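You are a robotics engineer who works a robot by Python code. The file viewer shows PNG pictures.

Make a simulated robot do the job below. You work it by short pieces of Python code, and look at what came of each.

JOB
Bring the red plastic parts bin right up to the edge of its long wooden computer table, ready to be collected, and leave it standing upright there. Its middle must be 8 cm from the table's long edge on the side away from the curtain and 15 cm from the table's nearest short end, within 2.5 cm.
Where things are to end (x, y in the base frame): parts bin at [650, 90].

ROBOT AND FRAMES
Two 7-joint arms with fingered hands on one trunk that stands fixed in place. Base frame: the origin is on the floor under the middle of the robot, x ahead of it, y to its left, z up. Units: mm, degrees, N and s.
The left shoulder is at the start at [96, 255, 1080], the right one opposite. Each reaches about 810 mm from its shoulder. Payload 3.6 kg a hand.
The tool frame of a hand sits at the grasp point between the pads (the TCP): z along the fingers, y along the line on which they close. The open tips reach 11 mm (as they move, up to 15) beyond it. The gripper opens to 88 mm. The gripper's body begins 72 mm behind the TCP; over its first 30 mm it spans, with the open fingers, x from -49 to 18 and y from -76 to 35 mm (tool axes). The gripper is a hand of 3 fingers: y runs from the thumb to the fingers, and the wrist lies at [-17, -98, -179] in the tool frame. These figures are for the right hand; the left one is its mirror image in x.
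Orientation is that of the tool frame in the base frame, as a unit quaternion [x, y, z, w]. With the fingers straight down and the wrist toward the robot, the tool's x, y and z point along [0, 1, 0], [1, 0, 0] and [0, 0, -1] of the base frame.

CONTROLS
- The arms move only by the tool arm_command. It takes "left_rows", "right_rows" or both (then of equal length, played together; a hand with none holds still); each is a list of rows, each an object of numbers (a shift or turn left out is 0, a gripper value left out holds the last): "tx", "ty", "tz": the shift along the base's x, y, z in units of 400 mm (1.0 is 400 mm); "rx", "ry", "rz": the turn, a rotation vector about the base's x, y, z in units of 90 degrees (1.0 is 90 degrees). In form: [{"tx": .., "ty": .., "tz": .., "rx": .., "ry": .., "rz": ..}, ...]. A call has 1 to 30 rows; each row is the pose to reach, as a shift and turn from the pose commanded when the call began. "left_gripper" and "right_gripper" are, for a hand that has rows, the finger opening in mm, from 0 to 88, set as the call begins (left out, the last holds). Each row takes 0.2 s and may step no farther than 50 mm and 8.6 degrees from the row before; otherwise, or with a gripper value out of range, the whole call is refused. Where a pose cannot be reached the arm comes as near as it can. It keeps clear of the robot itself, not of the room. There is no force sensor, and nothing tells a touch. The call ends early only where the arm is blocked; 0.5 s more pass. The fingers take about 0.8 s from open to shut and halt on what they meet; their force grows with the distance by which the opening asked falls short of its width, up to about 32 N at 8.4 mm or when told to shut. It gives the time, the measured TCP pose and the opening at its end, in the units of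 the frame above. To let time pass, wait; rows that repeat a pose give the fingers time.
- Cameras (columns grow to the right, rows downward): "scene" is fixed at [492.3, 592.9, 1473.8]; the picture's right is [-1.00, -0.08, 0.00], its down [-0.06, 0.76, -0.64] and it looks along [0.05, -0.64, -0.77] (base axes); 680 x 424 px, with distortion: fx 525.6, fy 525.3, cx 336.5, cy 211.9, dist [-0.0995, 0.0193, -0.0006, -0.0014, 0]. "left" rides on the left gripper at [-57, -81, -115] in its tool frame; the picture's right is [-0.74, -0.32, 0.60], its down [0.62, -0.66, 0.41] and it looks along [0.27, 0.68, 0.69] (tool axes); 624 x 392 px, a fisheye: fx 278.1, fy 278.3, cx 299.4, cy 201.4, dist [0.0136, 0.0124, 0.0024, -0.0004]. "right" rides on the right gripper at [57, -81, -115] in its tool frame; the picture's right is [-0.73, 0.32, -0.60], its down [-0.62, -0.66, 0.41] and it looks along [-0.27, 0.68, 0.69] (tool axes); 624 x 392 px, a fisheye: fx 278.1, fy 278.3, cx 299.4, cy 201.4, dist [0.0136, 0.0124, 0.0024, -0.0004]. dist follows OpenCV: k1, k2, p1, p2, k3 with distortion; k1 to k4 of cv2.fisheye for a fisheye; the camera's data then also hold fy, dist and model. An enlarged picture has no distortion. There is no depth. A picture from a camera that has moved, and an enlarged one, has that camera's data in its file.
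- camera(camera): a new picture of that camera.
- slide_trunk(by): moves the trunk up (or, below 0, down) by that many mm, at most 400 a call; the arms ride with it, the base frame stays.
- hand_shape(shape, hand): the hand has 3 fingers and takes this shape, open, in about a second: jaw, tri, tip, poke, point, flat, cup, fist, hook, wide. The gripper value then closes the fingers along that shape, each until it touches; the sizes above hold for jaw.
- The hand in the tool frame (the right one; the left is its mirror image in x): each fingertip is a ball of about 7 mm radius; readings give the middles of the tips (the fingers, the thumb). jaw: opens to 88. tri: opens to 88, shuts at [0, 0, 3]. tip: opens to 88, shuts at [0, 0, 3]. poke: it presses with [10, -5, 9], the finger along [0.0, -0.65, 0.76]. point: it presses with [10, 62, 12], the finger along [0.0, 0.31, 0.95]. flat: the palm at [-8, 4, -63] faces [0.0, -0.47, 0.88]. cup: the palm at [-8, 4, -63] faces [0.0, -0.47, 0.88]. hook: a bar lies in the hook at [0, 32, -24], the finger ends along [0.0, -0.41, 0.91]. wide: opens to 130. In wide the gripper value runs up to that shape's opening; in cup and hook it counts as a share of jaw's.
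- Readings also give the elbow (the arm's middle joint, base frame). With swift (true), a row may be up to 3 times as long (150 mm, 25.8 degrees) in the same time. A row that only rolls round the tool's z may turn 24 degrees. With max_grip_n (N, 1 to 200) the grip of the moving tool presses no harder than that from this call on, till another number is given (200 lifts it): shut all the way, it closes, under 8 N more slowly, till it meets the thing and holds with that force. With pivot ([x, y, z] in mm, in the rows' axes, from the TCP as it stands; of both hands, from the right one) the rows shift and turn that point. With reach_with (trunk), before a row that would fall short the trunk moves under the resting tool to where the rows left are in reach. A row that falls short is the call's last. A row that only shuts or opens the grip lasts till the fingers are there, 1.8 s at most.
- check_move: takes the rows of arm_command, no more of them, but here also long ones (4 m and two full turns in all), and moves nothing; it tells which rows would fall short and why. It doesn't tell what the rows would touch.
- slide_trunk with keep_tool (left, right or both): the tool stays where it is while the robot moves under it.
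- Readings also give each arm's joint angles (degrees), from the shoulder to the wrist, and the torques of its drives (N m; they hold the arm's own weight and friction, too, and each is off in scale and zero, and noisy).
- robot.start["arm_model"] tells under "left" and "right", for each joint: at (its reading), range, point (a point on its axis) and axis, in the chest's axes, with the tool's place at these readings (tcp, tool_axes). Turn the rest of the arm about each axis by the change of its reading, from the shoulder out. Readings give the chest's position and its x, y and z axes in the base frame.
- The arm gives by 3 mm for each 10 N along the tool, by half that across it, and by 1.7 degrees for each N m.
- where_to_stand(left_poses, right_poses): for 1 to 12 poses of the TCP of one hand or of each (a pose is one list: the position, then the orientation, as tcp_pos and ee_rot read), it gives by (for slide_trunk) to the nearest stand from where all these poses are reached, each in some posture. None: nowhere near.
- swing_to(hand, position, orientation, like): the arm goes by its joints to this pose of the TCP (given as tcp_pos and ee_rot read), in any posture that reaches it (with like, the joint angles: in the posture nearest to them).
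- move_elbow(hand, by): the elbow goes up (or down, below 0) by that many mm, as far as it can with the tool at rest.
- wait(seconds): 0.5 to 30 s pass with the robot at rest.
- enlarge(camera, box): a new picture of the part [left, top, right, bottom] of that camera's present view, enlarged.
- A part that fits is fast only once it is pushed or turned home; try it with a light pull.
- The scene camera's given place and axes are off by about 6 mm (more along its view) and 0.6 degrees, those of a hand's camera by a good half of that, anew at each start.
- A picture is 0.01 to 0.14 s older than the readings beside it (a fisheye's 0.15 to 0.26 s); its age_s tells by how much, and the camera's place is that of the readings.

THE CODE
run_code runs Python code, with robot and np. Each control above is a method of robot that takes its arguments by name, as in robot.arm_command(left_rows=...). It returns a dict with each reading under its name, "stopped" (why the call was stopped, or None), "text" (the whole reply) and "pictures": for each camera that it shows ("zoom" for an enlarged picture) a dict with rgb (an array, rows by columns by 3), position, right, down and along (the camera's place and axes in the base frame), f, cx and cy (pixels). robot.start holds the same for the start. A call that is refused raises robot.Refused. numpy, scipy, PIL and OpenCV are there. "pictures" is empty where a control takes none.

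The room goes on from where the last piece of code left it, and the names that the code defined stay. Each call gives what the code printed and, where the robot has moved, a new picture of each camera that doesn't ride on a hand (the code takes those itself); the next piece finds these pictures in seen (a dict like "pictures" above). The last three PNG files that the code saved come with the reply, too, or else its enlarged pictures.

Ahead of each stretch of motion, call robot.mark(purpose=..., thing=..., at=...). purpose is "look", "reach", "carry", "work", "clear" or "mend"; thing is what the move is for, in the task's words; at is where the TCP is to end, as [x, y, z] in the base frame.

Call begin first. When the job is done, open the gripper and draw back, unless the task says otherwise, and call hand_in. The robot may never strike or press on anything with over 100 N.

Request:
begin()

```text
The code runs in /workdir/runs/start0.
clock: 0.0
left_tcp_pos: [469.6, 302.4, 1015.3]
left_ee_rot: [0.708, 0.707, -0.001, -0.001]
left_width: 87.6
left_shape: jaw
left_fingertips: [[-10.7, 51.2, 3.4], [9.6, 51.7, 2.9], [0.0, -51.3, 1.7]]
left_joint angles: [65.9, 52.1, -17.7, 131.2, 63.3, -115.3, 46.9]
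left_joint torques: [8.79, 4.12, 4.14, -0.18, -0.29, 0.32, -0.04]
left_elbow: [273.2, 493.4, 986.3]
right_tcp_pos: [497.9, -35.7, 1002.3]
right_ee_rot: [0.708, 0.707, -0.001, 0.0]
right_width: 87.6
right_shape: jaw
right_fingertips: [[9.5, 51.1, 3.1], [-10.2, 51.4, 3.3], [0.2, -50.6, 1.4]]
right_joint angles: [94.1, 15.2, -62.0, 114.0, 52.5, -115.6, 79.0]
right_joint torques: [12.78, 0.44, 5.59, 0.49, -0.43, 0.04, 0.05]
right_elbow: [403.4, -309.4, 1054.0]
trunk travel left (down, up): [-225.0, 532.0]
chest position: [80.2, 0.9, 1082.8]
chest axes: [[0.9794, -0.0002, -0.2018], [0.0, 1.0, -0.0008], [0.2018, 0.0008, 0.9794]]
at 0 s; pictures: scene
```

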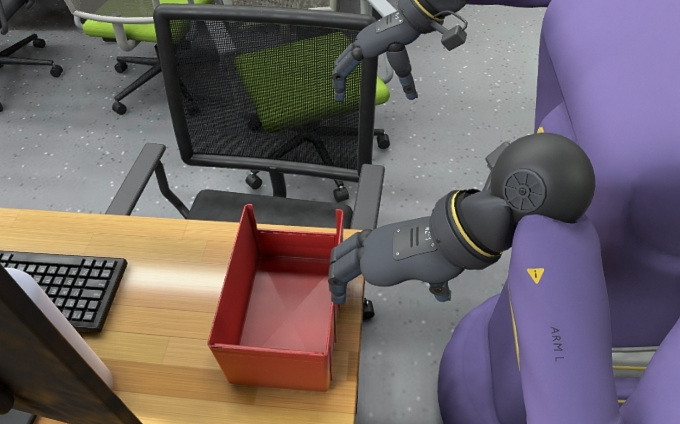

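```python
from PIL import Image
import cv2, json
print({k:(v if k not in('pictures','arm_model','text') else '...') for k,v in robot.start.items()})
print(robot.start['arm_model'])
S=robot.start['pictures']['scene']
print({k:v for k,v in S.items() if k!='rgb'})
L=robot.camera(camera='left')['pictures']['left']
R=robot.camera(camera='right')['pictures']['right']
print({k:v for k,v in L.items() if k!='rgb'})
print({k:v for k,v in R.items() if k!='rgb'})
Z=robot.enlarge(camera='scene',box=[170,180,400,424])['pictures']['zoom']
print({k:v for k,v in Z.items() if k!='rgb'}, Z['rgb'].shape)
Image.fromarray(L['rgb']).resize((1248,784),Image.LANCZOS).save('L.png')
Image.fromarray(R['rgb']).resize((1248,784),Image.LANCZOS).save('R.png')
Image.fromarray(Z['rgb']).save('Z.png')
```

```text
{'stopped': None, 'text': '...', 'clock': 0.0, 'left_tcp_pos': [469.6, 302.4, 1015.3], 'left_ee_rot': [0.708, 0.707, -0.001, -0.001], 'left_width': 87.6, 'left_shape': 'jaw', 'left_fingertips': [[-10.7, 51.2, 3.4], [9.6, 51.7, 2.9], [0.0, -51.3, 1.7]], 'left_joint angles': [65.9, 52.1, -17.7, 131.2, 63.3, -115.3, 46.9], 'left_joint torques': [8.79, 4.12, 4.14, -0.18, -0.29, 0.32, -0.04], 'left_elbow': [273.2, 493.4, 986.3], 'right_tcp_pos': [497.9, -35.7, 1002.3], 'right_ee_rot': [0.708, 0.707, -0.001, 0.0], 'right_width': 87.6, 'right_shape': 'jaw', 'right_fingertips': [[9.5, 51.1, 3.1], [-10.2, 51.4, 3.3], [0.2, -50.6, 1.4]], 'right_joint angles': [94.1, 15.2, -62.0, 114.0, 52.5, -115.6, 79.0], 'right_joint torques': [12.78, 0.44, 5.59, 0.49, -0.43, 0.04, 0.05], 'right_elbow': [403.4, -309.4, 1054.0], 'trunk travel left (down, up)': [-225.0, 532.0], 'chest position': [80.2, 0.9, 1082.8], 'chest axes': [[0.9794, -0.0002, -0.2018], [0.0, 1.0, -0.0008], [0.2018, 0.0008, 0.9794]], 'pictures': '...',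 'arm_model': '...'}
{'left': {'at': [65.9, 52.05, -17.75, 131.16, 63.28, -115.3, 46.89], 'range': [[-66.0, 170.0], [-23.0, 147.0], [-147.0, 147.0], [2.0, 144.0], [-164.0, 164.0], [-115.0, 115.0], [-172.0, 172.0]], 'point': [[15.6, 185.7, 0.4], [15.6, 253.7, 0.5], [68.2, 327.6, -22.7], [208.6, 494.4, -54.4], [240.5, 447.2, 23.7], [257.3, 317.8, 169.8], [298.6, 317.8, 133.5]], 'axis': [[0.0002, -1.0, -0.0008], [0.4048, -0.0007, 0.9144], [-0.5622, -0.7889, 0.2483], [0.5635, -0.5851, -0.5832], [-0.0857, 0.6607, -0.7457], [-0.4805, -0.6831, -0.55], [-0.7524, -0.001, 0.6587]], 'slides': [False, False, False, False, False, False, False], 'tcp': [389.6, 301.3, 14.6], 'tool_axes': [[-0.0005, 1.0, 0.001], [0.9789, 0.0003, 0.2045], [0.2045, 0.0011, -0.9789]]}, 'right': {'at': [94.06, 15.16, -62.01, 113.96, 52.53, -115.64, 78.98], 'range': [[-66.0, 170.0], [-23.0, 147.0], [-147.0, 147.0], [2.0, 144.0], [-164.0, 164.0], [-115.0, 115.0], [-172.0, 172.0]], 'point': [[15.6, -187.5, 0.1], [15.6, -255.5, 0.1], [105.7, -280.0, 6.8], [321.7, -312.2, 36.7], [330.0, -227.5, 82.6], [288.3, -54.3, 163.8], [329.7, -54.3, 127.6]], 'axis': [[0.0002, -1.0, -0.0008], [0.0747, 0.0008, -0.9972], [0.9626, -0.2613, 0.0719], [-0.1882, -0.4538, 0.871], [-0.2127, 0.8846, 0.4149], [0.6465, -0.191, 0.7386], [0.7526, 0.0007, -0.6585]], 'slides': [False, False, False, False, False, False, False], 'tcp': [420.7, -37.4, 8.7], 'tool_axes': [[-0.0006, 1.0, 0.0004], [0.9788, 0.0005, 0.2047], [0.2047, 0.0005, -0.9788]]}}
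{'position': array([ 492.3,  592.9, 1473.8]), 'right': array([-0.9964, -0.0846,  0.    ]), 'down': array([-0.0647,  0.7624, -0.6438]), 'along': array([ 0.0545, -0.6415, -0.7652]), 'f': 525.6, 'cx': 336.5, 'cy': 211.9, 'fy': 525.3, 'dist': array([-0.0995,  0.0193, -0.0006, -0.0014,  0.    ]), 'model': 'radial', 'age_s': 0.038}
{'position': array([ 389.2,  245.7, 1130.7]), 'right': array([-0.3178, -0.7342, -0.5999]), 'down': array([-0.6656,  0.6233, -0.4104]), 'along': array([ 0.6753,  0.2689, -0.6869]), 'f': 278.1, 'cx': 299.4, 'cy': 201.4, 'fy': 278.3, 'dist': array([ 0.0136,  0.0124,  0.0024, -0.0004]), 'model': 'fisheye', 'age_s': 0.243}
{'position': array([ 415.7,   21.3, 1120.7]), 'right': array([ 0.3189, -0.7336,  0.6001]), 'down': array([-0.6662, -0.6239, -0.4087]), 'along': array([ 0.6742, -0.2695, -0.6877]), 'f': 278.1, 'cx': 299.4, 'cy': 201.4, 'fy': 278.3, 'dist': array([ 0.0136,  0.0124,  0.0024, -0.0004]), 'model': 'fisheye', 'age_s': 0.235}
{'position': array([ 492.3,  592.9, 1473.8]), 'right': array([-0.9964, -0.0846,  0.    ]), 'down': array([-0.0647,  0.7624, -0.6438]), 'along': array([ 0.0545, -0.6415, -0.7652]), 'f': 889.9, 'cx': 429.5, 'cy': 54.3, 'age_s': 0.038} (423, 680, 3)
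at 0 s; pictures: L.png, R.png, Z.png
```

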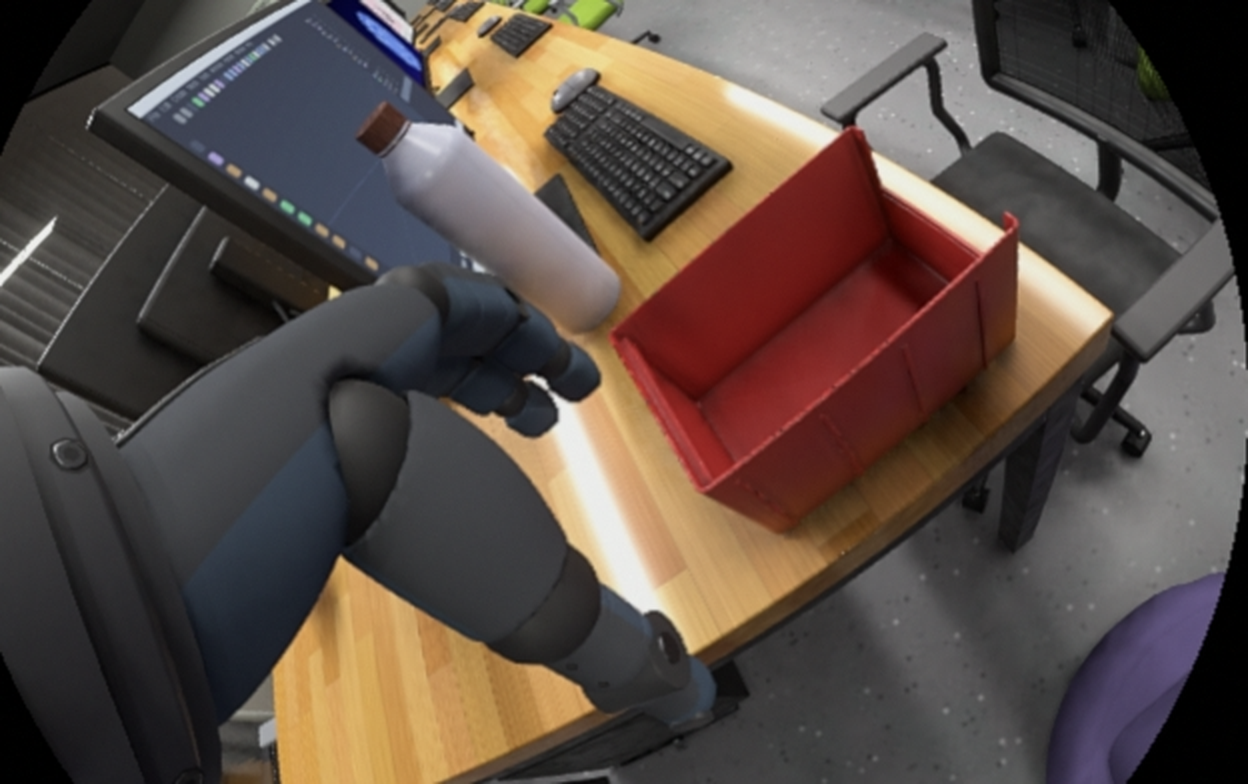

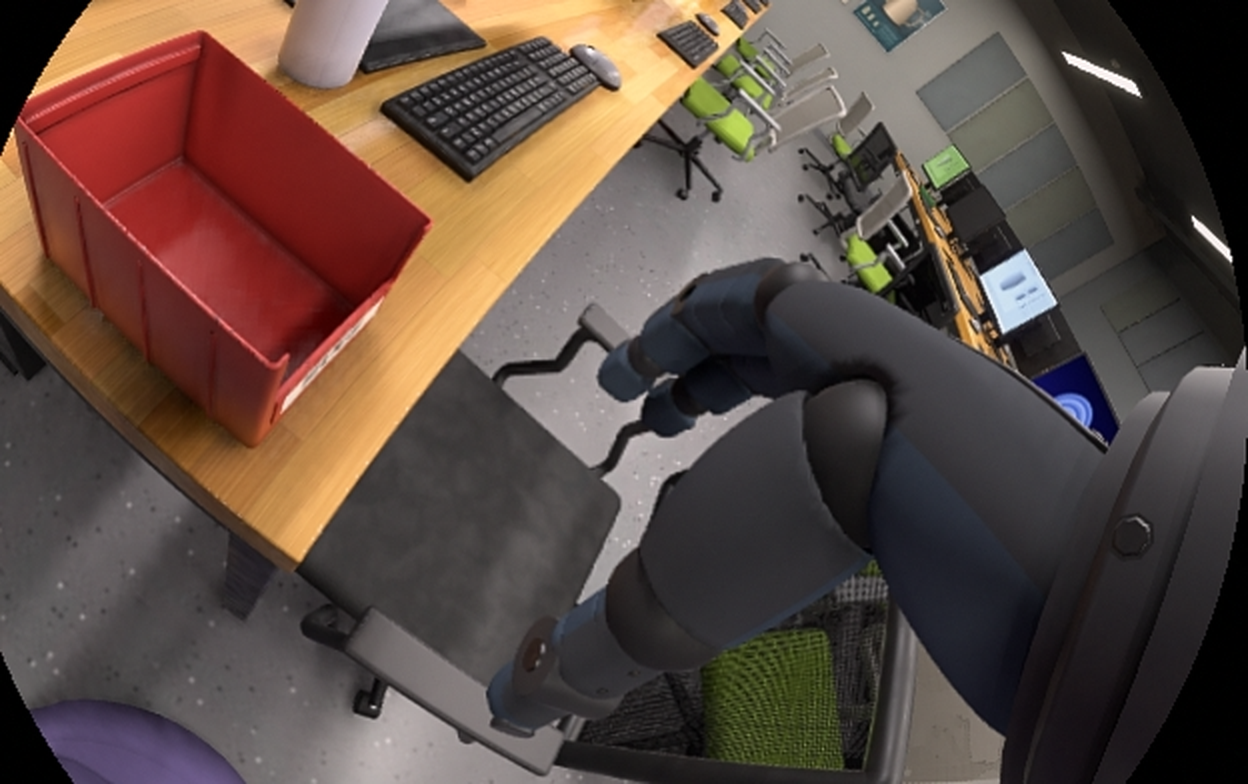

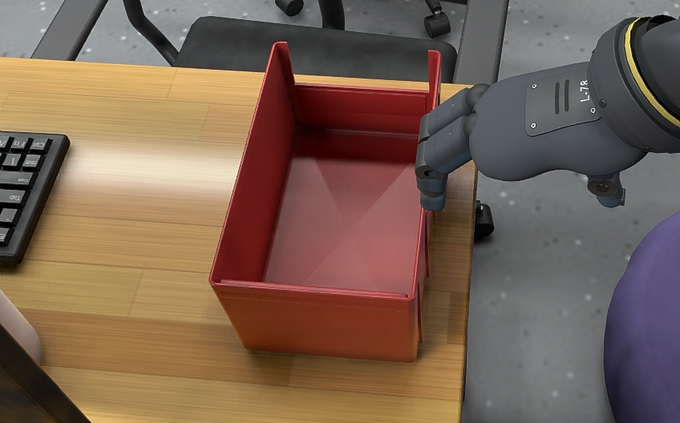

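```python
def ray(P,u,v):
    if P.get('model')=='fisheye':
        K=np.array([[P['f'],0,P['cx']],[0,P['fy'],P['cy']],[0,0,1.]])
        xd=(u-P['cx'])/P['f']; yd=(v-P['cy'])/P['fy']
        td=np.hypot(xd,yd); t=td; k=P['dist']
        for i in range(30):
            t=td/(1+k[0]*t**2+k[1]*t**4+k[2]*t**6+k[3]*t**8)
        d=np.array([np.sin(t)*xd/td,np.sin(t)*yd/td,np.cos(t)])
    elif P.get('model')=='radial':
        K=np.array([[P['f'],0,P['cx']],[0,P['fy'],P['cy']],[0,0,1.]])
        p=cv2.undistortPoints(np.array([[[u,v]]],float),K,np.array(P['dist']))[0,0]
        d=np.array([p[0],p[1],1.])
    else:
        d=np.array([(u-P['cx'])/P['f'],(v-P['cy'])/P['f'],1.])
    w=d[0]*np.array(P['right'])+d[1]*np.array(P['down'])+d[2]*np.array(P['along'])
    return np.array(P['position'],float), w/np.linalg.norm(w)
def proj(P,X):
    X=np.atleast_2d(X)-np.array(P['position'])
    c=np.stack([X@P['right'],X@P['down'],X@P['along']],1)
    if P.get('model')=='fisheye':
        r=np.hypot(c[:,0],c[:,1]); t=np.arctan2(r,c[:,2]); k=P['dist']
        td=t*(1+k[0]*t**2+k[1]*t**4+k[2]*t**6+k[3]*t**8)
        return np.stack([P['cx']+P['f']*td*c[:,0]/r,P['cy']+P['fy']*td*c[:,1]/r],1)
    if P.get('model')=='radial':
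        K=np.array([[P['f'],0,P['cx']],[0,P['fy'],P['cy']],[0,0,1.]])
        return cv2.projectPoints(c,np.zeros(3),np.zeros(3),K,np.array(P['dist']))[0][:,0]
    return np.stack([P['cx']+P['f']*c[:,0]/c[:,2],P['cy']+P['f']*c[:,1]/c[:,2]],1)
def tri(obs):
    A=np.zeros((3,3));b=np.zeros(3);rs=[ray(*o) for o in obs]
    for o,d in rs:
        M=np.eye(3)-np.outer(d,d);A+=M;b+=M@o
    X=np.linalg.solve(A,b)
    return X.round(1),[round(float(np.linalg.norm(np.cross(X-o,d))),1) for o,d in rs]
def onz(P,u,v,z):
    o,d=ray(P,u,v);return (o+d*(z-o[2])/d[2]).round(1)
h=lambda P,u,v:(P,(u+.5)/2-.5,(v+.5)/2-.5)
pts={
'back far top':[h(L,613,333),h(R,203,33),(Z,211,282)],
'back near top':[h(L,704,492),h(R,18,121),(Z,415,298)],
'front far top':[h(L,855,127),h(R,431,219),(Z,279,42)],
'front near top':[h(L,1016,217),h(R,278,366),(Z,436,51)],
'back near bottom':[h(L,784,533),(Z,416,361)],
'table corner':[h(L,1113,316),h(R,297,563)],
'keyboard c1':[h(L,732,165),h(R,470,177),(Z,69,137)],
'keyboard c2':[h(L,647,238),h(R,383,107),(Z,19,264)],
'inner back far':[h(L,697,400),h(R,184,158)],
'inner front far':[h(L,890,243),(Z,298,130)],
}
for k,o in pts.items(): print(k,tri(o))
zs=[]
for c,b in (('left',[290,40,560,290]),('right',[0,0,260,300]),('scene',[200,190,380,400])):
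    z=robot.enlarge(camera=c,box=b)['pictures']['zoom'];zs.append(z);print(z['rgb'].shape,{k:v for k,v in z.items() if k!='rgb'})
    Image.fromarray(z['rgb']).resize((z['rgb'].shape[1]*2,z['rgb'].shape[0]*2),Image.LANCZOS).save(f'z_{c}.png')
```

```text
back far top (array([679.6, 314.3, 874.8]), [4.2, 2.3, 6.1])
back near top (array([533.9, 313.5, 870.2]), [6.1, 3.7, 8.0])
front far top (array([674.2,  86.4, 880.1]), [3.3, 5.2, 6.9])
front near top (array([535.7,  83.4, 876.8]), [6.0, 3.2, 7.1])
back near bottom (array([533.5, 312.1, 752.4]), [8.0, 8.0])
table corner (array([501.8,  15.7, 743. ]), [3.9, 3.9])
keyboard c1 (array([887.9, 126.6, 765.7]), [4.5, 6.1, 7.4])
keyboard c2 (array([891.8, 254.5, 759.8]), [6.7, 6.3, 11.7])
inner back far (array([681.4, 309.2, 755.3]), [2.8, 2.8])
inner front far (array([662.4, 105.8, 773.6]), [4.8, 4.8])
(624, 624, 3) {'position': array([ 389.2,  245.7, 1130.7]), 'right': array([-0.3178, -0.7342, -0.5999]), 'down': array([-0.6656,  0.6233, -0.4104]), 'along': array([ 0.6753,  0.2689, -0.6869]), 'f': 396.2, 'cx': 14.8, 'cy': 408.2, 'age_s': 0.243}
(624, 624, 3) {'position': array([ 415.7,   21.3, 1120.7]), 'right': array([ 0.3189, -0.7336,  0.6001]), 'down': array([-0.6662, -0.6239, -0.4087]), 'along': array([ 0.6742, -0.2695, -0.6877]), 'f': 227.1, 'cx': 486.8, 'cy': 486.8, 'age_s': 0.235}
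(423, 680, 3) {'position': array([ 492.3,  592.9, 1473.8]), 'right': array([-0.9964, -0.0846,  0.    ]), 'down': array([-0.0647,  0.7624, -0.6438]), 'along': array([ 0.0545, -0.6415, -0.7652]), 'f': 1040.3, 'cx': 433.7, 'cy': 43.4, 'age_s': 0.038}
at 0 s; pictures: z_left.png, z_right.png, z_scene.png
```

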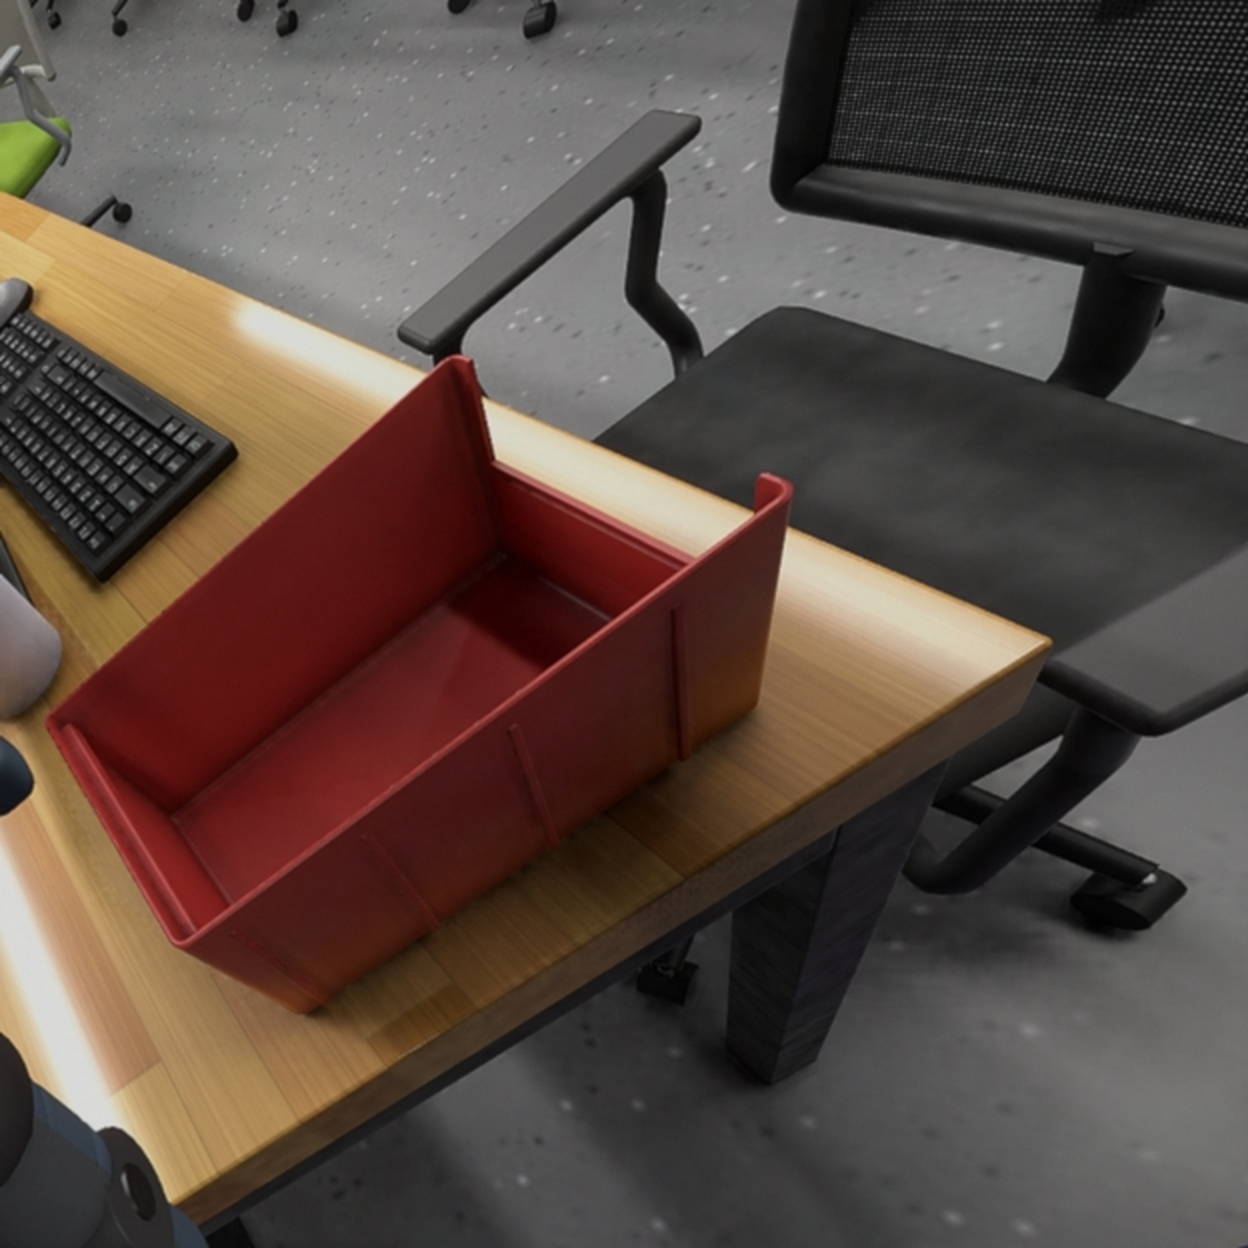

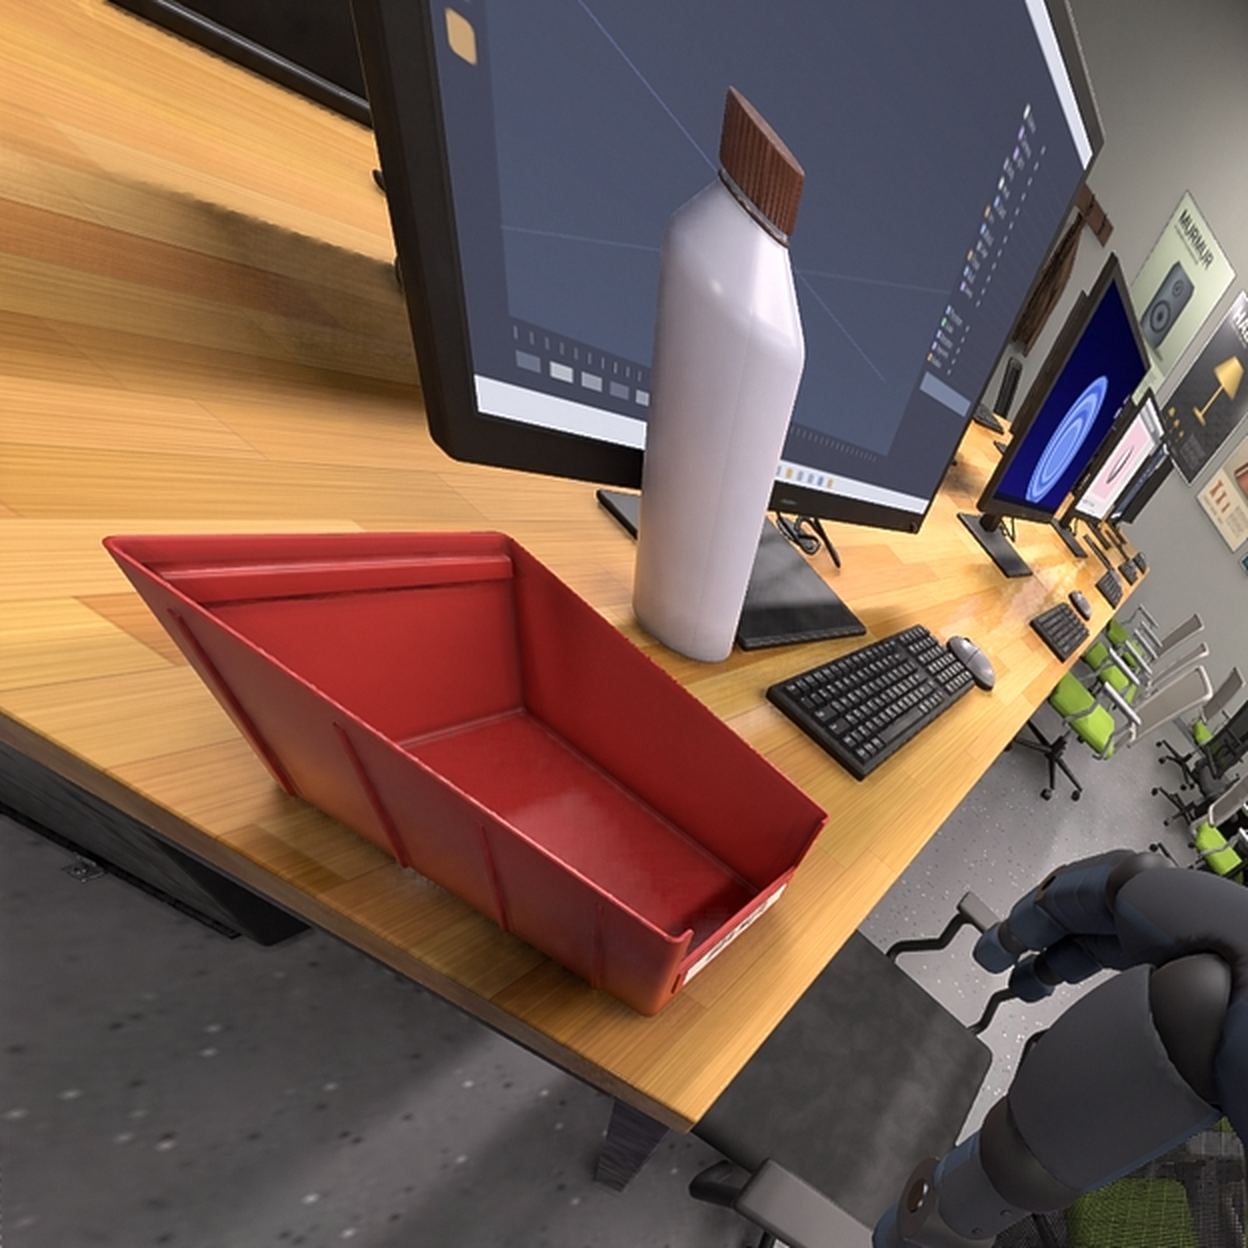

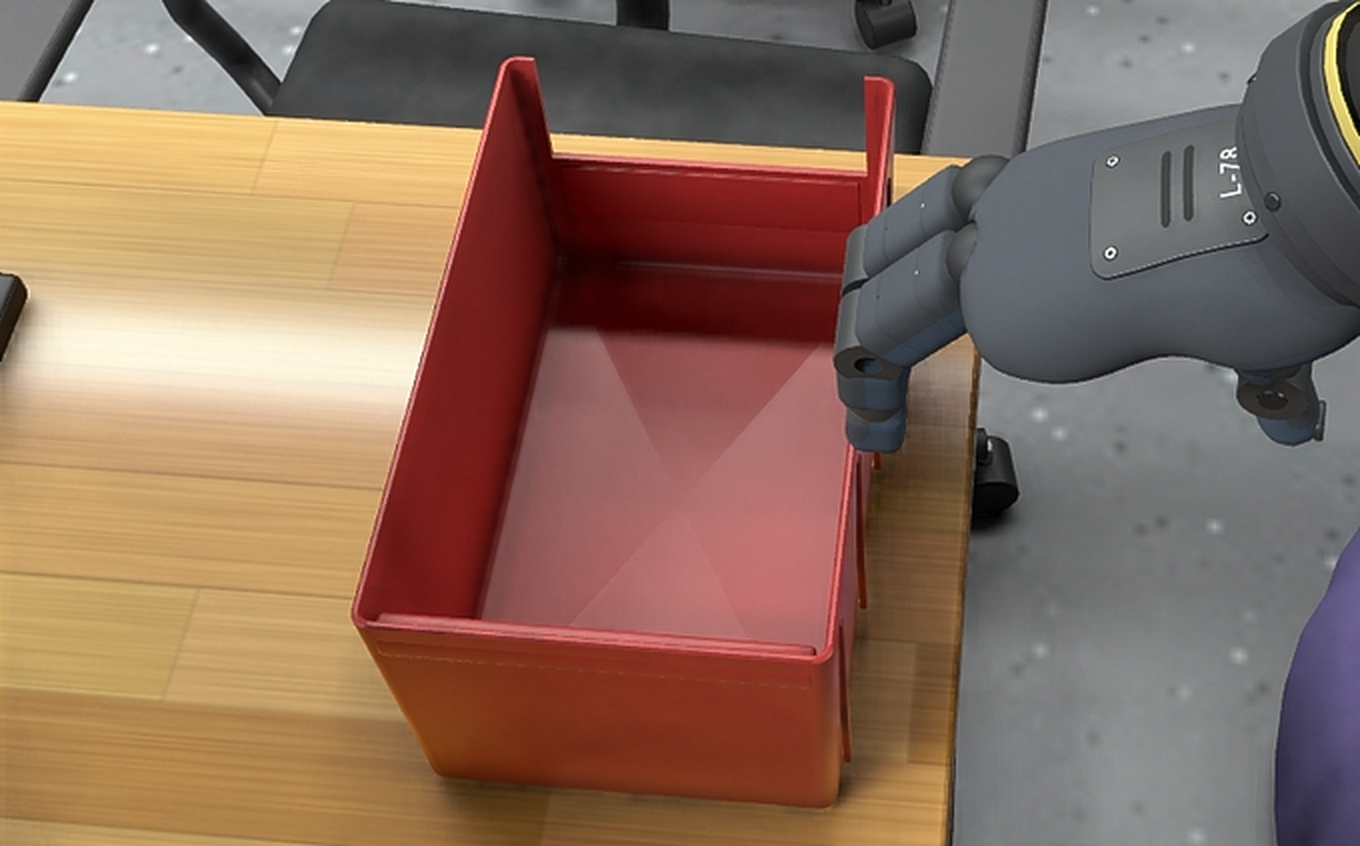

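```python
from scipy.optimize import least_squares
from scipy.spatial.transform import Rotation as Rot
zl,zr,zc=zs
obs={
'bft':[('L',h(zl,48,720)),('R',h(zr,508,534)),('S',h(zc,354,620))],
'bnt':[('L',h(zl,181,948)),('R',h(zr,105,539)),('S',h(zc,829,660))],
'fft':[('L',h(zl,455,355)),('R',h(zr,828,816)),('S',h(zc,507,58))],
'fnt':[('L',h(zl,792,487)),('R',h(zr,681,942)),('S',h(zc,893,79))],
'bnb':[('L',h(zl,308,1015)),('S',h(zc,836,806))],
'fnb':[('L',h(zl,757,706)),('R',h(zr,652,1016))],
'tc':[('L',h(zl,1053,641)),('R',h(zr,695,1122))],
'k1':[('L',h(zl,235,444)),('R',h(zr,863,768)),('S',h(zc,22,277))],
'ibf':[('L',h(zl,174,817)),('R',h(zr,524,711))],
'rib2':[('L',h(zl,514,727)),('R',h(zr,484,826))],
'rib1':[('L',h(zl,675,609)),('R',h(zr,600,905))],
'rib3':[('L',h(zl,364,835)),('R',h(zr,338,725))],
}
names=list(obs);X0=np.array([tri([o for _,o in obs[n]])[0] for n in names])
ci={'L':0,'R':1,'S':2}
def adj(P,c):
    Q=dict(P);r=Rot.from_rotvec(np.radians(c[3:]))
    Q['position']=P['position']+c[:3]
    for k in('right','down','along'):Q[k]=r.apply(P[k])
    return Q
def res(p):
    C=p[:18].reshape(3,6);X=p[18:].reshape(-1,3);r=[]
    for n,x in zip(names,X):
        for c,(P,u,v) in obs[n]:
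            o,d=ray(adj(P,C[ci[c]]),u,v);r+=list(np.cross(x-o,d)/1.5)
    r+=list((C/np.array([[2.2]*3+[.25]*3,[2.2]*3+[.25]*3,[4.5]*3+[.4]*3])).ravel())
    g=dict(zip(names,X))
    zt=np.array([g[k][2] for k in('bft','bnt','fft','fnt')]);r+=list((zt-zt.mean())/1.)
    zb=np.array([g['tc'][2],g['bnb'][2]-1,g['fnb'][2]-1,g['ibf'][2]-4]);r+=list((zb-zb.mean())/1.5)
    return np.array(r)
sol=least_squares(res,np.r_[np.zeros(18),X0.ravel()])
C=sol.x[:18].reshape(3,6);print(C.round(2),sol.cost)
for n,x,x0 in zip(names,sol.x[18:].reshape(-1,3),X0):print(n,x.round(1),x0)
A=lambda c,o:(adj(o[0],C[ci[c]]),o[1],o[2])
zt=747
print('long edge',[onz(*A('S',h(zc,*p)),zt) for p in((0,101),(450,127),(950,157))],[onz(*A('R',h(zr,*p)),zt) for p in((857,930),(1000,757))],[onz(*A('L',h(zl,*p)),zt) for p in((800,531),(100,233))])
print('short edge',[onz(*A('S',h(zc,*p)),zt) for p in((975,360),(949,840))],[onz(*A('L',h(zl,*p)),zt) for p in((175,1200),(685,877))])
print('cap',tri([A('L',h(L,378,115)),A('R',h(zr,765,128))]))
print('bottle foot',onz(*A('R',h(zr,690,640)),zt))
print('monitor low corner',onz(*A('R',h(zr,445,457)),850),onz(*A('R',h(zr,445,457)),900))
print('monitor top near', [onz(*A('L',h(L,92,122)),z) for z in(1150,1180,1200,1250)])
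# near vertical edge of the monitor: intersect planes from left and right cameras
def plane(o1,o2):
    a,d1=ray(*o1);_,d2=ray(*o2);n=np.cross(d1,d2);return n/np.linalg.norm(n),a
n1,a1=plane(A('R',h(zr,430,430)),A('R',h(zr,352,0)))
for p in((92,128),(200,200),(330,285)):
    o,d=ray(*A('L',h(L,*p)));print('mon edge',(o+d*((a1-o)@n1)/(d@n1)).round())
```

```text
[[-3.25 -0.19  1.73  0.02  0.02 -0.08]
 [ 2.58  0.47 -1.63  0.03  0.16 -0.08]
 [ 2.8  -1.16 -0.43 -0.26 -0.57  0.22]] 10.265005494518654
bft [685.4 314.8 873.9] [680.  315.5 875.6]
bnt [536.9 314.8 874. ] [533.1 316.  875.2]
fft [684.6  81.8 874.2] [677.7  85.2 877.5]
fnt [537.8  80.1 874.2] [533.5  83.  876.3]
bnb [538.8 310.3 746.8] [533.2 312.7 751.4]
fnb [541.9  84.4 746.7] [543.7  84.7 744.4]
tc [500.5  15.1 745.9] [502.1  14.8 743.7]
k1 [896.5 124.9 768.5] [886.2 127.8 773.2]
ibf [681.2 310.4 750. ] [679.  309.5 754.1]
rib2 [535.8 177.8 860.5] [536.1 178.7 861.1]
rib1 [535.7 120.5 861.5] [536.6 121.5 860.9]
rib3 [534.7 237.9 862.9] [534.3 238.2 864.8]
long edge [array([952.4,  17.1, 747. ]), array([743. ,  15.6, 747. ]), array([516.6,  14.6, 747. ])] [array([720.9,  12.4, 747. ]), array([1233.2,   10.3,  747. ])] [array([593.9,  15.4, 747. ]), array([1387.1,   19.6,  747. ])]
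short edge [array([499.7, 120.4, 747. ]), array([497.8, 319.5, 747. ])] [array([500.5, 414.4, 747. ]), array([500.7, 153.2, 747. ])]
cap (array([ 874.1,  338.1, 1066.3]), [0.5, 0.5])
bottle foot [887.1 336.7 747. ]
monitor low corner [727.2 398.8 850. ] [669.8 328.8 900. ]
monitor top near [array([ 446.8,  275.6, 1150. ]), array([ 550.8,  327.1, 1180. ]), array([ 620. ,  361.4, 1200. ]), array([ 793.3,  447.2, 1250. ])]
mon edge [ 745.  427. 1234.]
mon edge [ 746.  428. 1146.]
mon edge [ 748.  431. 1034.]
at 0 s; pictures: none, as the robot has not moved
```

```python
def rows_from(p0,q0,poses):
    R0=Rot.from_quat(q0);out=[]
    for p,r in poses:
        d=(np.array(p)-p0)/400;w=(r*R0.inv()).as_rotvec(degrees=True)/90
        out.append(dict(tx=float(d[0]),ty=float(d[1]),tz=float(d[2]),rx=float(w[0]),ry=float(w[1]),rz=float(w[2])))
    return out
Rdown=Rot.from_quat([2**-.5,2**-.5,0,0])
yaw=lambda a:Rot.from_euler('z',a,degrees=True)*Rdown
p0=np.array(robot.start['left_tcp_pos']);q0=robot.start['left_ee_rot']
poses=[([538,202,920],yaw(0)),([538,202,842],yaw(0)),([538,202,880],yaw(0)),([570,200,880],yaw(-30)),([610,185,880],yaw(-60)),([654,165,880],yaw(-90)),([654,165,842],yaw(-90)),([654,165,930],yaw(-90)),([600,200,990],yaw(-70))]
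r=robot.check_move(left_rows=rows_from(p0,q0,poses));print(r['text'])
print(robot.where_to_stand(left_poses=[list(map(float,p))+list(map(float,r.as_quat())) for p,r in poses])['text'])
```

```text
every row is in reach
left fingertips at the last pose, as now bent (base frame): [[607.0, 148.0, 989.0], [625.0, 155.0, 989.0], [581.0, 248.0, 990.0]]
by: -200.0
at 0 s; pictures: scene
```

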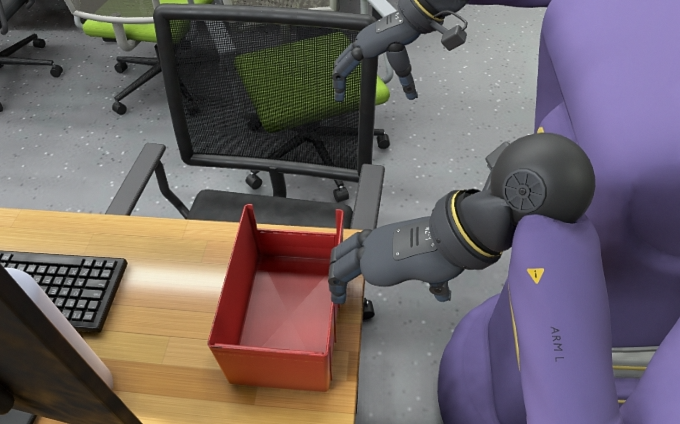

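```python
M=robot.start['arm_model']['left']
def fk(q,chp,cha):
    T=np.eye(4);P=[]
    for i in range(7):
        pt=np.array(M['point'][i]);P.append((T@np.r_[pt,1])[:3])
        Rm=Rot.from_rotvec(np.radians(q[i]-M['at'][i])*np.array(M['axis'][i])/np.linalg.norm(M['axis'][i])).as_matrix()
        Ti=np.eye(4);Ti[:3,:3]=Rm;Ti[:3,3]=pt-Rm@pt;T=T@Ti
    Cm=np.array(cha).T
    tcp=Cm@(T@np.r_[M['tcp'],1])[:3]+chp
    Rt=Cm@T[:3,:3]@np.array(M['tool_axes']).T
    return tcp,Rot.from_matrix(Rt),np.array(P)@Cm.T+chp
chp=np.array(robot.start['chest position']);cha=robot.start['chest axes']
print(fk(M['at'],chp,cha)[0])
q=np.array(M['at']);q[5]=-114.9;lo,hi=np.array(M['range']).T
for p,r in poses:
    qp=q.copy()
    def f(q):
        t,Rr,_=fk(q,chp,cha);return np.r_[t-p,(Rr*r.inv()).as_rotvec(degrees=True)*3,(q-qp)*.02]
    s=least_squares(f,q,bounds=(lo,hi));q=s.x;t,Rr,P=fk(q,chp,cha)
    print(p,q.round(),'err',np.abs(s.fun[:6]).max().round(1),'elbow',P[3].round(),'wrist',P[5].round())
```

```text
[ 464.72052  302.13376 1018.23692]
[538, 202, 920] [  64.   36.  -39.  121.   39. -106.   50.] err 0.0 elbow [317. 424. 937.] wrist [ 440.  219. 1099.]
[538, 202, 842] [ 54.  38. -43. 120.  31. -95.  51.] err 0.0 elbow [284. 433. 905.] wrist [ 440.  219. 1021.]
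[538, 202, 880] [  58.   38.  -41.  121.   35. -100.   50.] err 0.0 elbow [300. 430. 919.] wrist [ 440.  219. 1059.]
[570, 200, 880] [ 60.  39. -37. 108.  53. -84.  15.] err 0.0 elbow [301. 436. 929.] wrist [ 494.  263. 1059.]
[610, 185, 880] [ 67.  30. -36.  85.  70. -84. -25.] err 0.0 elbow [339. 397. 943.] wrist [ 576.  278. 1059.]
[654, 165, 880] [ 82.  15. -38.  46.  78. -94. -69.] err 0.0 elbow [ 392.  317. 1001.] wrist [ 671.  263. 1059.]
[654, 165, 842] [ 79.  14. -39.  44.  77. -91. -72.] err 0.0 elbow [388. 315. 985.] wrist [ 671.  263. 1021.]
[654, 165, 930] [ 87.  15. -37.  46.  79. -98. -66.] err 0.0 elbow [ 398.  316. 1027.] wrist [ 671.  263. 1109.]
[600, 200, 990] [  79.   28.  -30.   80.   78. -100.  -31.] err 0.0 elbow [367. 386. 996.] wrist [ 582.  298. 1169.]
at 0 s; pictures: none, as the robot has not moved
```

```python
from scipy.interpolate import CubicSpline, PchipInterpolator
def path(ctrl,n):
    # bezier through control points with smooth timing
    from math import comb
    ctrl=np.array(ctrl,float);m=len(ctrl)-1
    t=np.linspace(0,1,400);B=sum(comb(m,i)*((1-t)**(m-i)*t**i)[:,None]*ctrl[i] for i in range(m+1))
    s=np.r_[0,np.cumsum(np.linalg.norm(np.diff(B,axis=0),axis=1))];s/=s[-1]
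    u=np.arange(1,n+1)/n;e=0.25*u+0.75*(3*u**2-2*u**3)
    return np.stack([np.interp(e,s,B[:,k]) for k in range(B.shape[1])],1)
G=np.array([538,203,842.])
pp=path([p0,[525,222,1000],[538,203,960],[538,203,930],G],11)
print(pp.round())
robot.mark(purpose='reach',thing='red plastic parts bin',at=G.tolist())
r=robot.arm_command(left_rows=rows_from(p0,q0,[(p,yaw(0)) for p in pp]),left_gripper=52)
print(r['text'])
L1=robot.camera(camera='left')['pictures']['left'];R1=robot.camera(camera='right')['pictures']['right']
Image.fromarray(L1['rgb']).resize((1248,784),Image.LANCZOS).save('L.png')
Image.fromarray(R1['rgb']).resize((1248,784),Image.LANCZOS).save('R.png')
```

```text
[[ 475.  294. 1014.]
 [ 485.  281. 1010.]
 [ 497.  262. 1003.]
 [ 511.  242.  992.]
 [ 524.  223.  974.]
 [ 533.  210.  948.]
 [ 537.  205.  919.]
 [ 538.  203.  892.]
 [ 538.  203.  869.]
 [ 538.  203.  852.]
 [ 538.  203.  842.]]
clock: 3.2
left_tcp_pos: [535.8, 203.9, 843.3]
left_ee_rot: [0.708, 0.706, 0.001, 0.001]
left_width: 51.1
left_shape: jaw
left_fingertips: [[-9.6, 33.2, 4.3], [10.6, 32.8, 4.4], [0.2, -33.8, 1.9]]
left_joint angles: [65.0, 46.1, -57.3, 121.7, 37.4, -89.0, 61.1]
left_joint torques: [10.83, 2.19, 5.83, 1.69, -0.36, 0.14, -0.05]
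left_elbow: [294.5, 463.5, 955.4]
right_tcp_pos: [498.1, -36.2, 1002.1]
right_ee_rot: [0.708, 0.707, -0.001, 0.0]
right_width: 87.6
right_shape: jaw
right_fingertips: [[9.5, 51.1, 3.1], [-10.2, 51.4, 3.3], [0.2, -50.6, 1.4]]
right_joint angles: [94.1, 15.1, -62.0, 113.9, 52.6, -115.7, 78.9]
right_joint torques: [12.89, 0.27, 5.48, 0.75, -0.41, 0.07, 0.09]
right_elbow: [403.4, -309.4, 1054.0]
left joints allow a turn about the tool's z of: [220.0, -110.0]
trunk travel left (down, up): [-225.0, 532.0]
chest position: [81.5, 1.9, 1082.0]
chest axes: [[0.9793, -0.0001, -0.2026], [0.0, 1.0, -0.0006], [0.2026, 0.0006, 0.9793]]
at 3 s; pictures: scene, L.png, R.png
```

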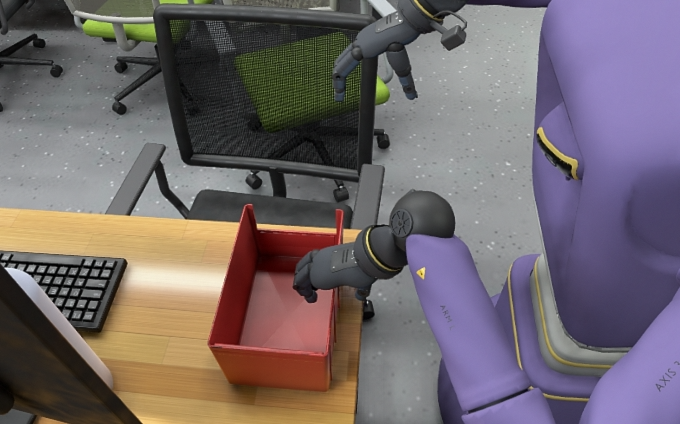

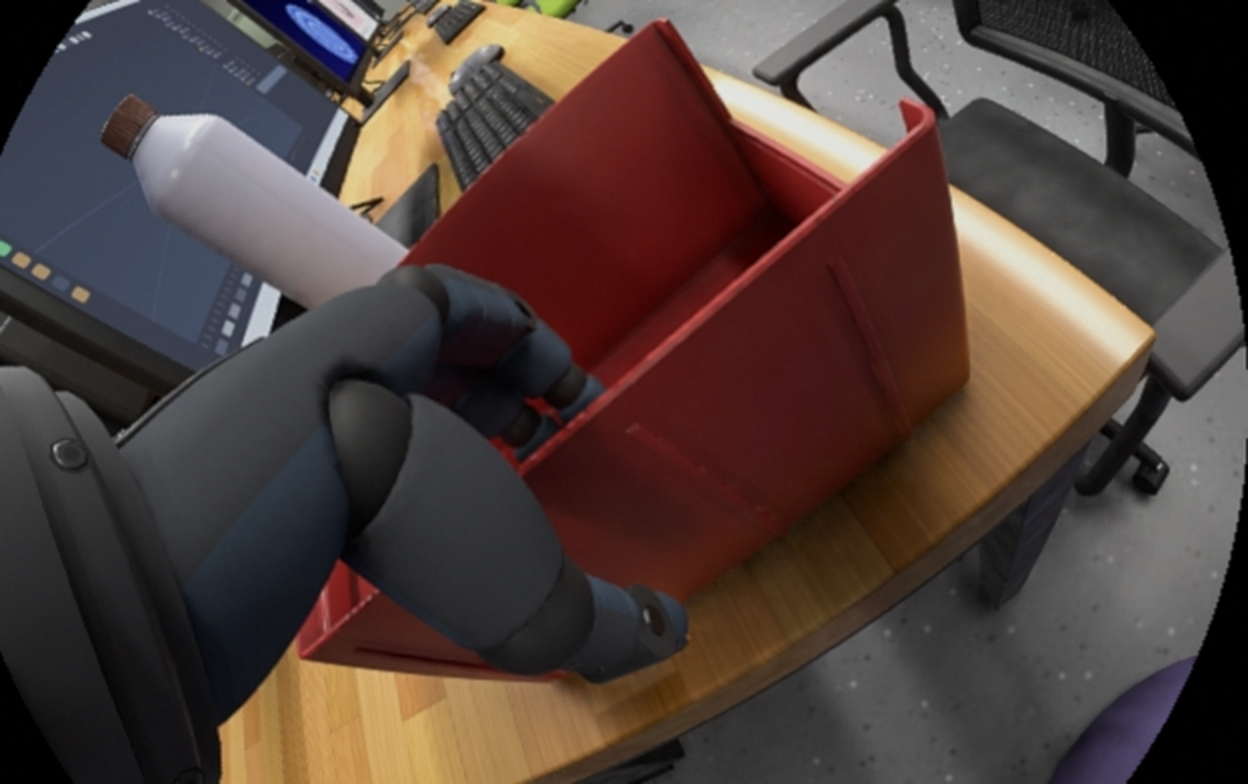

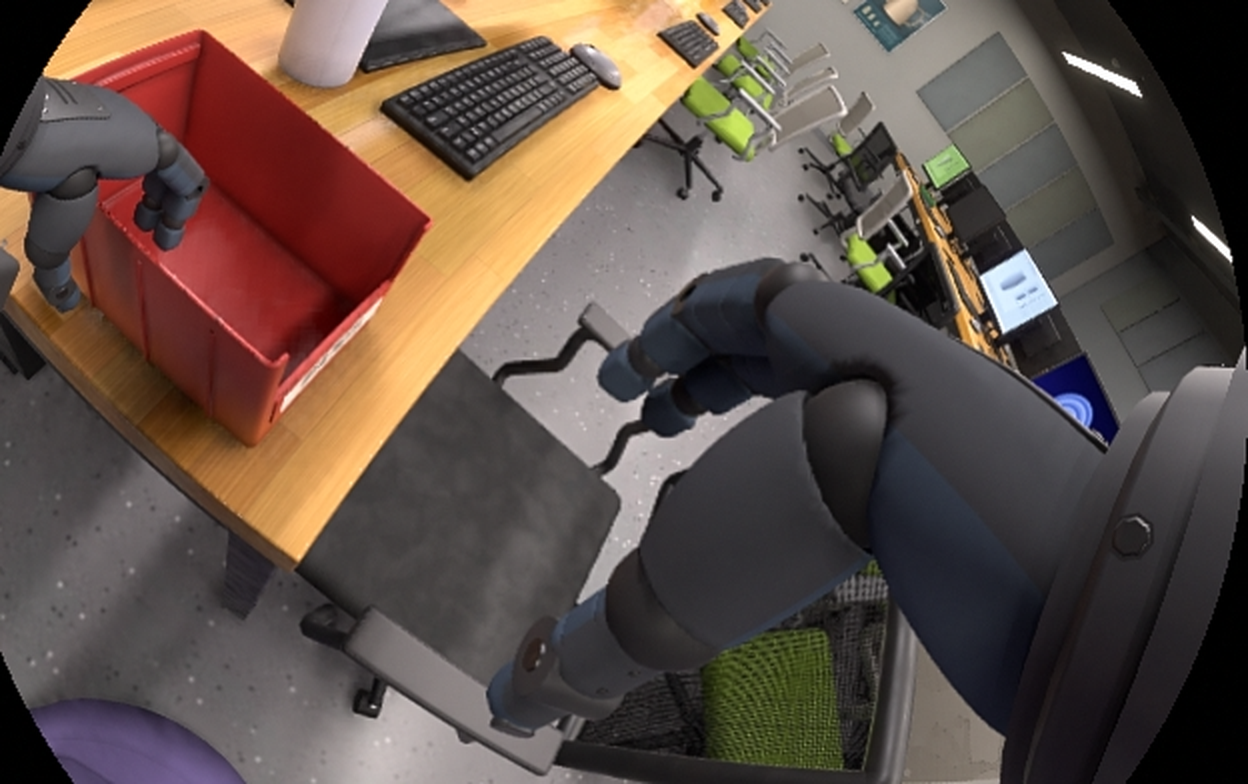

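```python
def brief(r):
    for k in('stopped','clock','left_tcp_pos','left_ee_rot','left_width','left_fingertips','left_joint angles','left_joint torques','left_elbow'):print(k,r[k])
def shots():
    global L1,R1
    L1=robot.camera(camera='left')['pictures']['left'];R1=robot.camera(camera='right')['pictures']['right']
    Image.fromarray(L1['rgb']).resize((1248,784),Image.LANCZOS).save('L.png')
    Image.fromarray(R1['rgb']).resize((1248,784),Image.LANCZOS).save('R.png')
r=robot.arm_command(left_rows=[dict(tx=0)],left_gripper=0);brief(r)
if r['left_width']<10 and not r['stopped']:
    robot.mark(purpose='carry',thing='red plastic parts bin',at=[655,165,842])
    r=robot.arm_command(left_rows=[dict(tz=z/400) for z in(8,22,35)]);brief(r)
shots()
```

```text
stopped None
clock 5.5
left_tcp_pos [535.5, 203.7, 843.3]
left_ee_rot [0.708, 0.706, 0.001, 0.001]
left_width 0.0
left_fingertips [[-10.0, 7.4, 3.8], [10.5, 8.1, 4.6], [0.1, -6.9, 3.2]]
left_joint angles [65.0, 46.1, -57.3, 121.8, 37.5, -89.1, 61.1]
left_joint torques [10.37, 3.08, 5.78, 1.08, -0.56, 0.34, -0.06]
left_elbow [294.2, 461.2, 952.8]
stopped None
clock 6.6
left_tcp_pos [534.3, 203.4, 879.2]
left_ee_rot [0.708, 0.706, 0.0, 0.001]
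left_width 0.0
left_fingertips [[-10.0, 7.1, 3.1], [10.2, 6.9, 2.6], [-0.2, -4.2, 1.1]]
left_joint angles [68.7, 45.5, -54.7, 122.7, 41.8, -93.6, 60.3]
left_joint torques [11.55, 1.75, 6.56, 1.37, -0.58, 0.42, -0.07]
left_elbow [303.2, 459.6, 965.7]
at 7 s; pictures: scene, L.png, R.png
```

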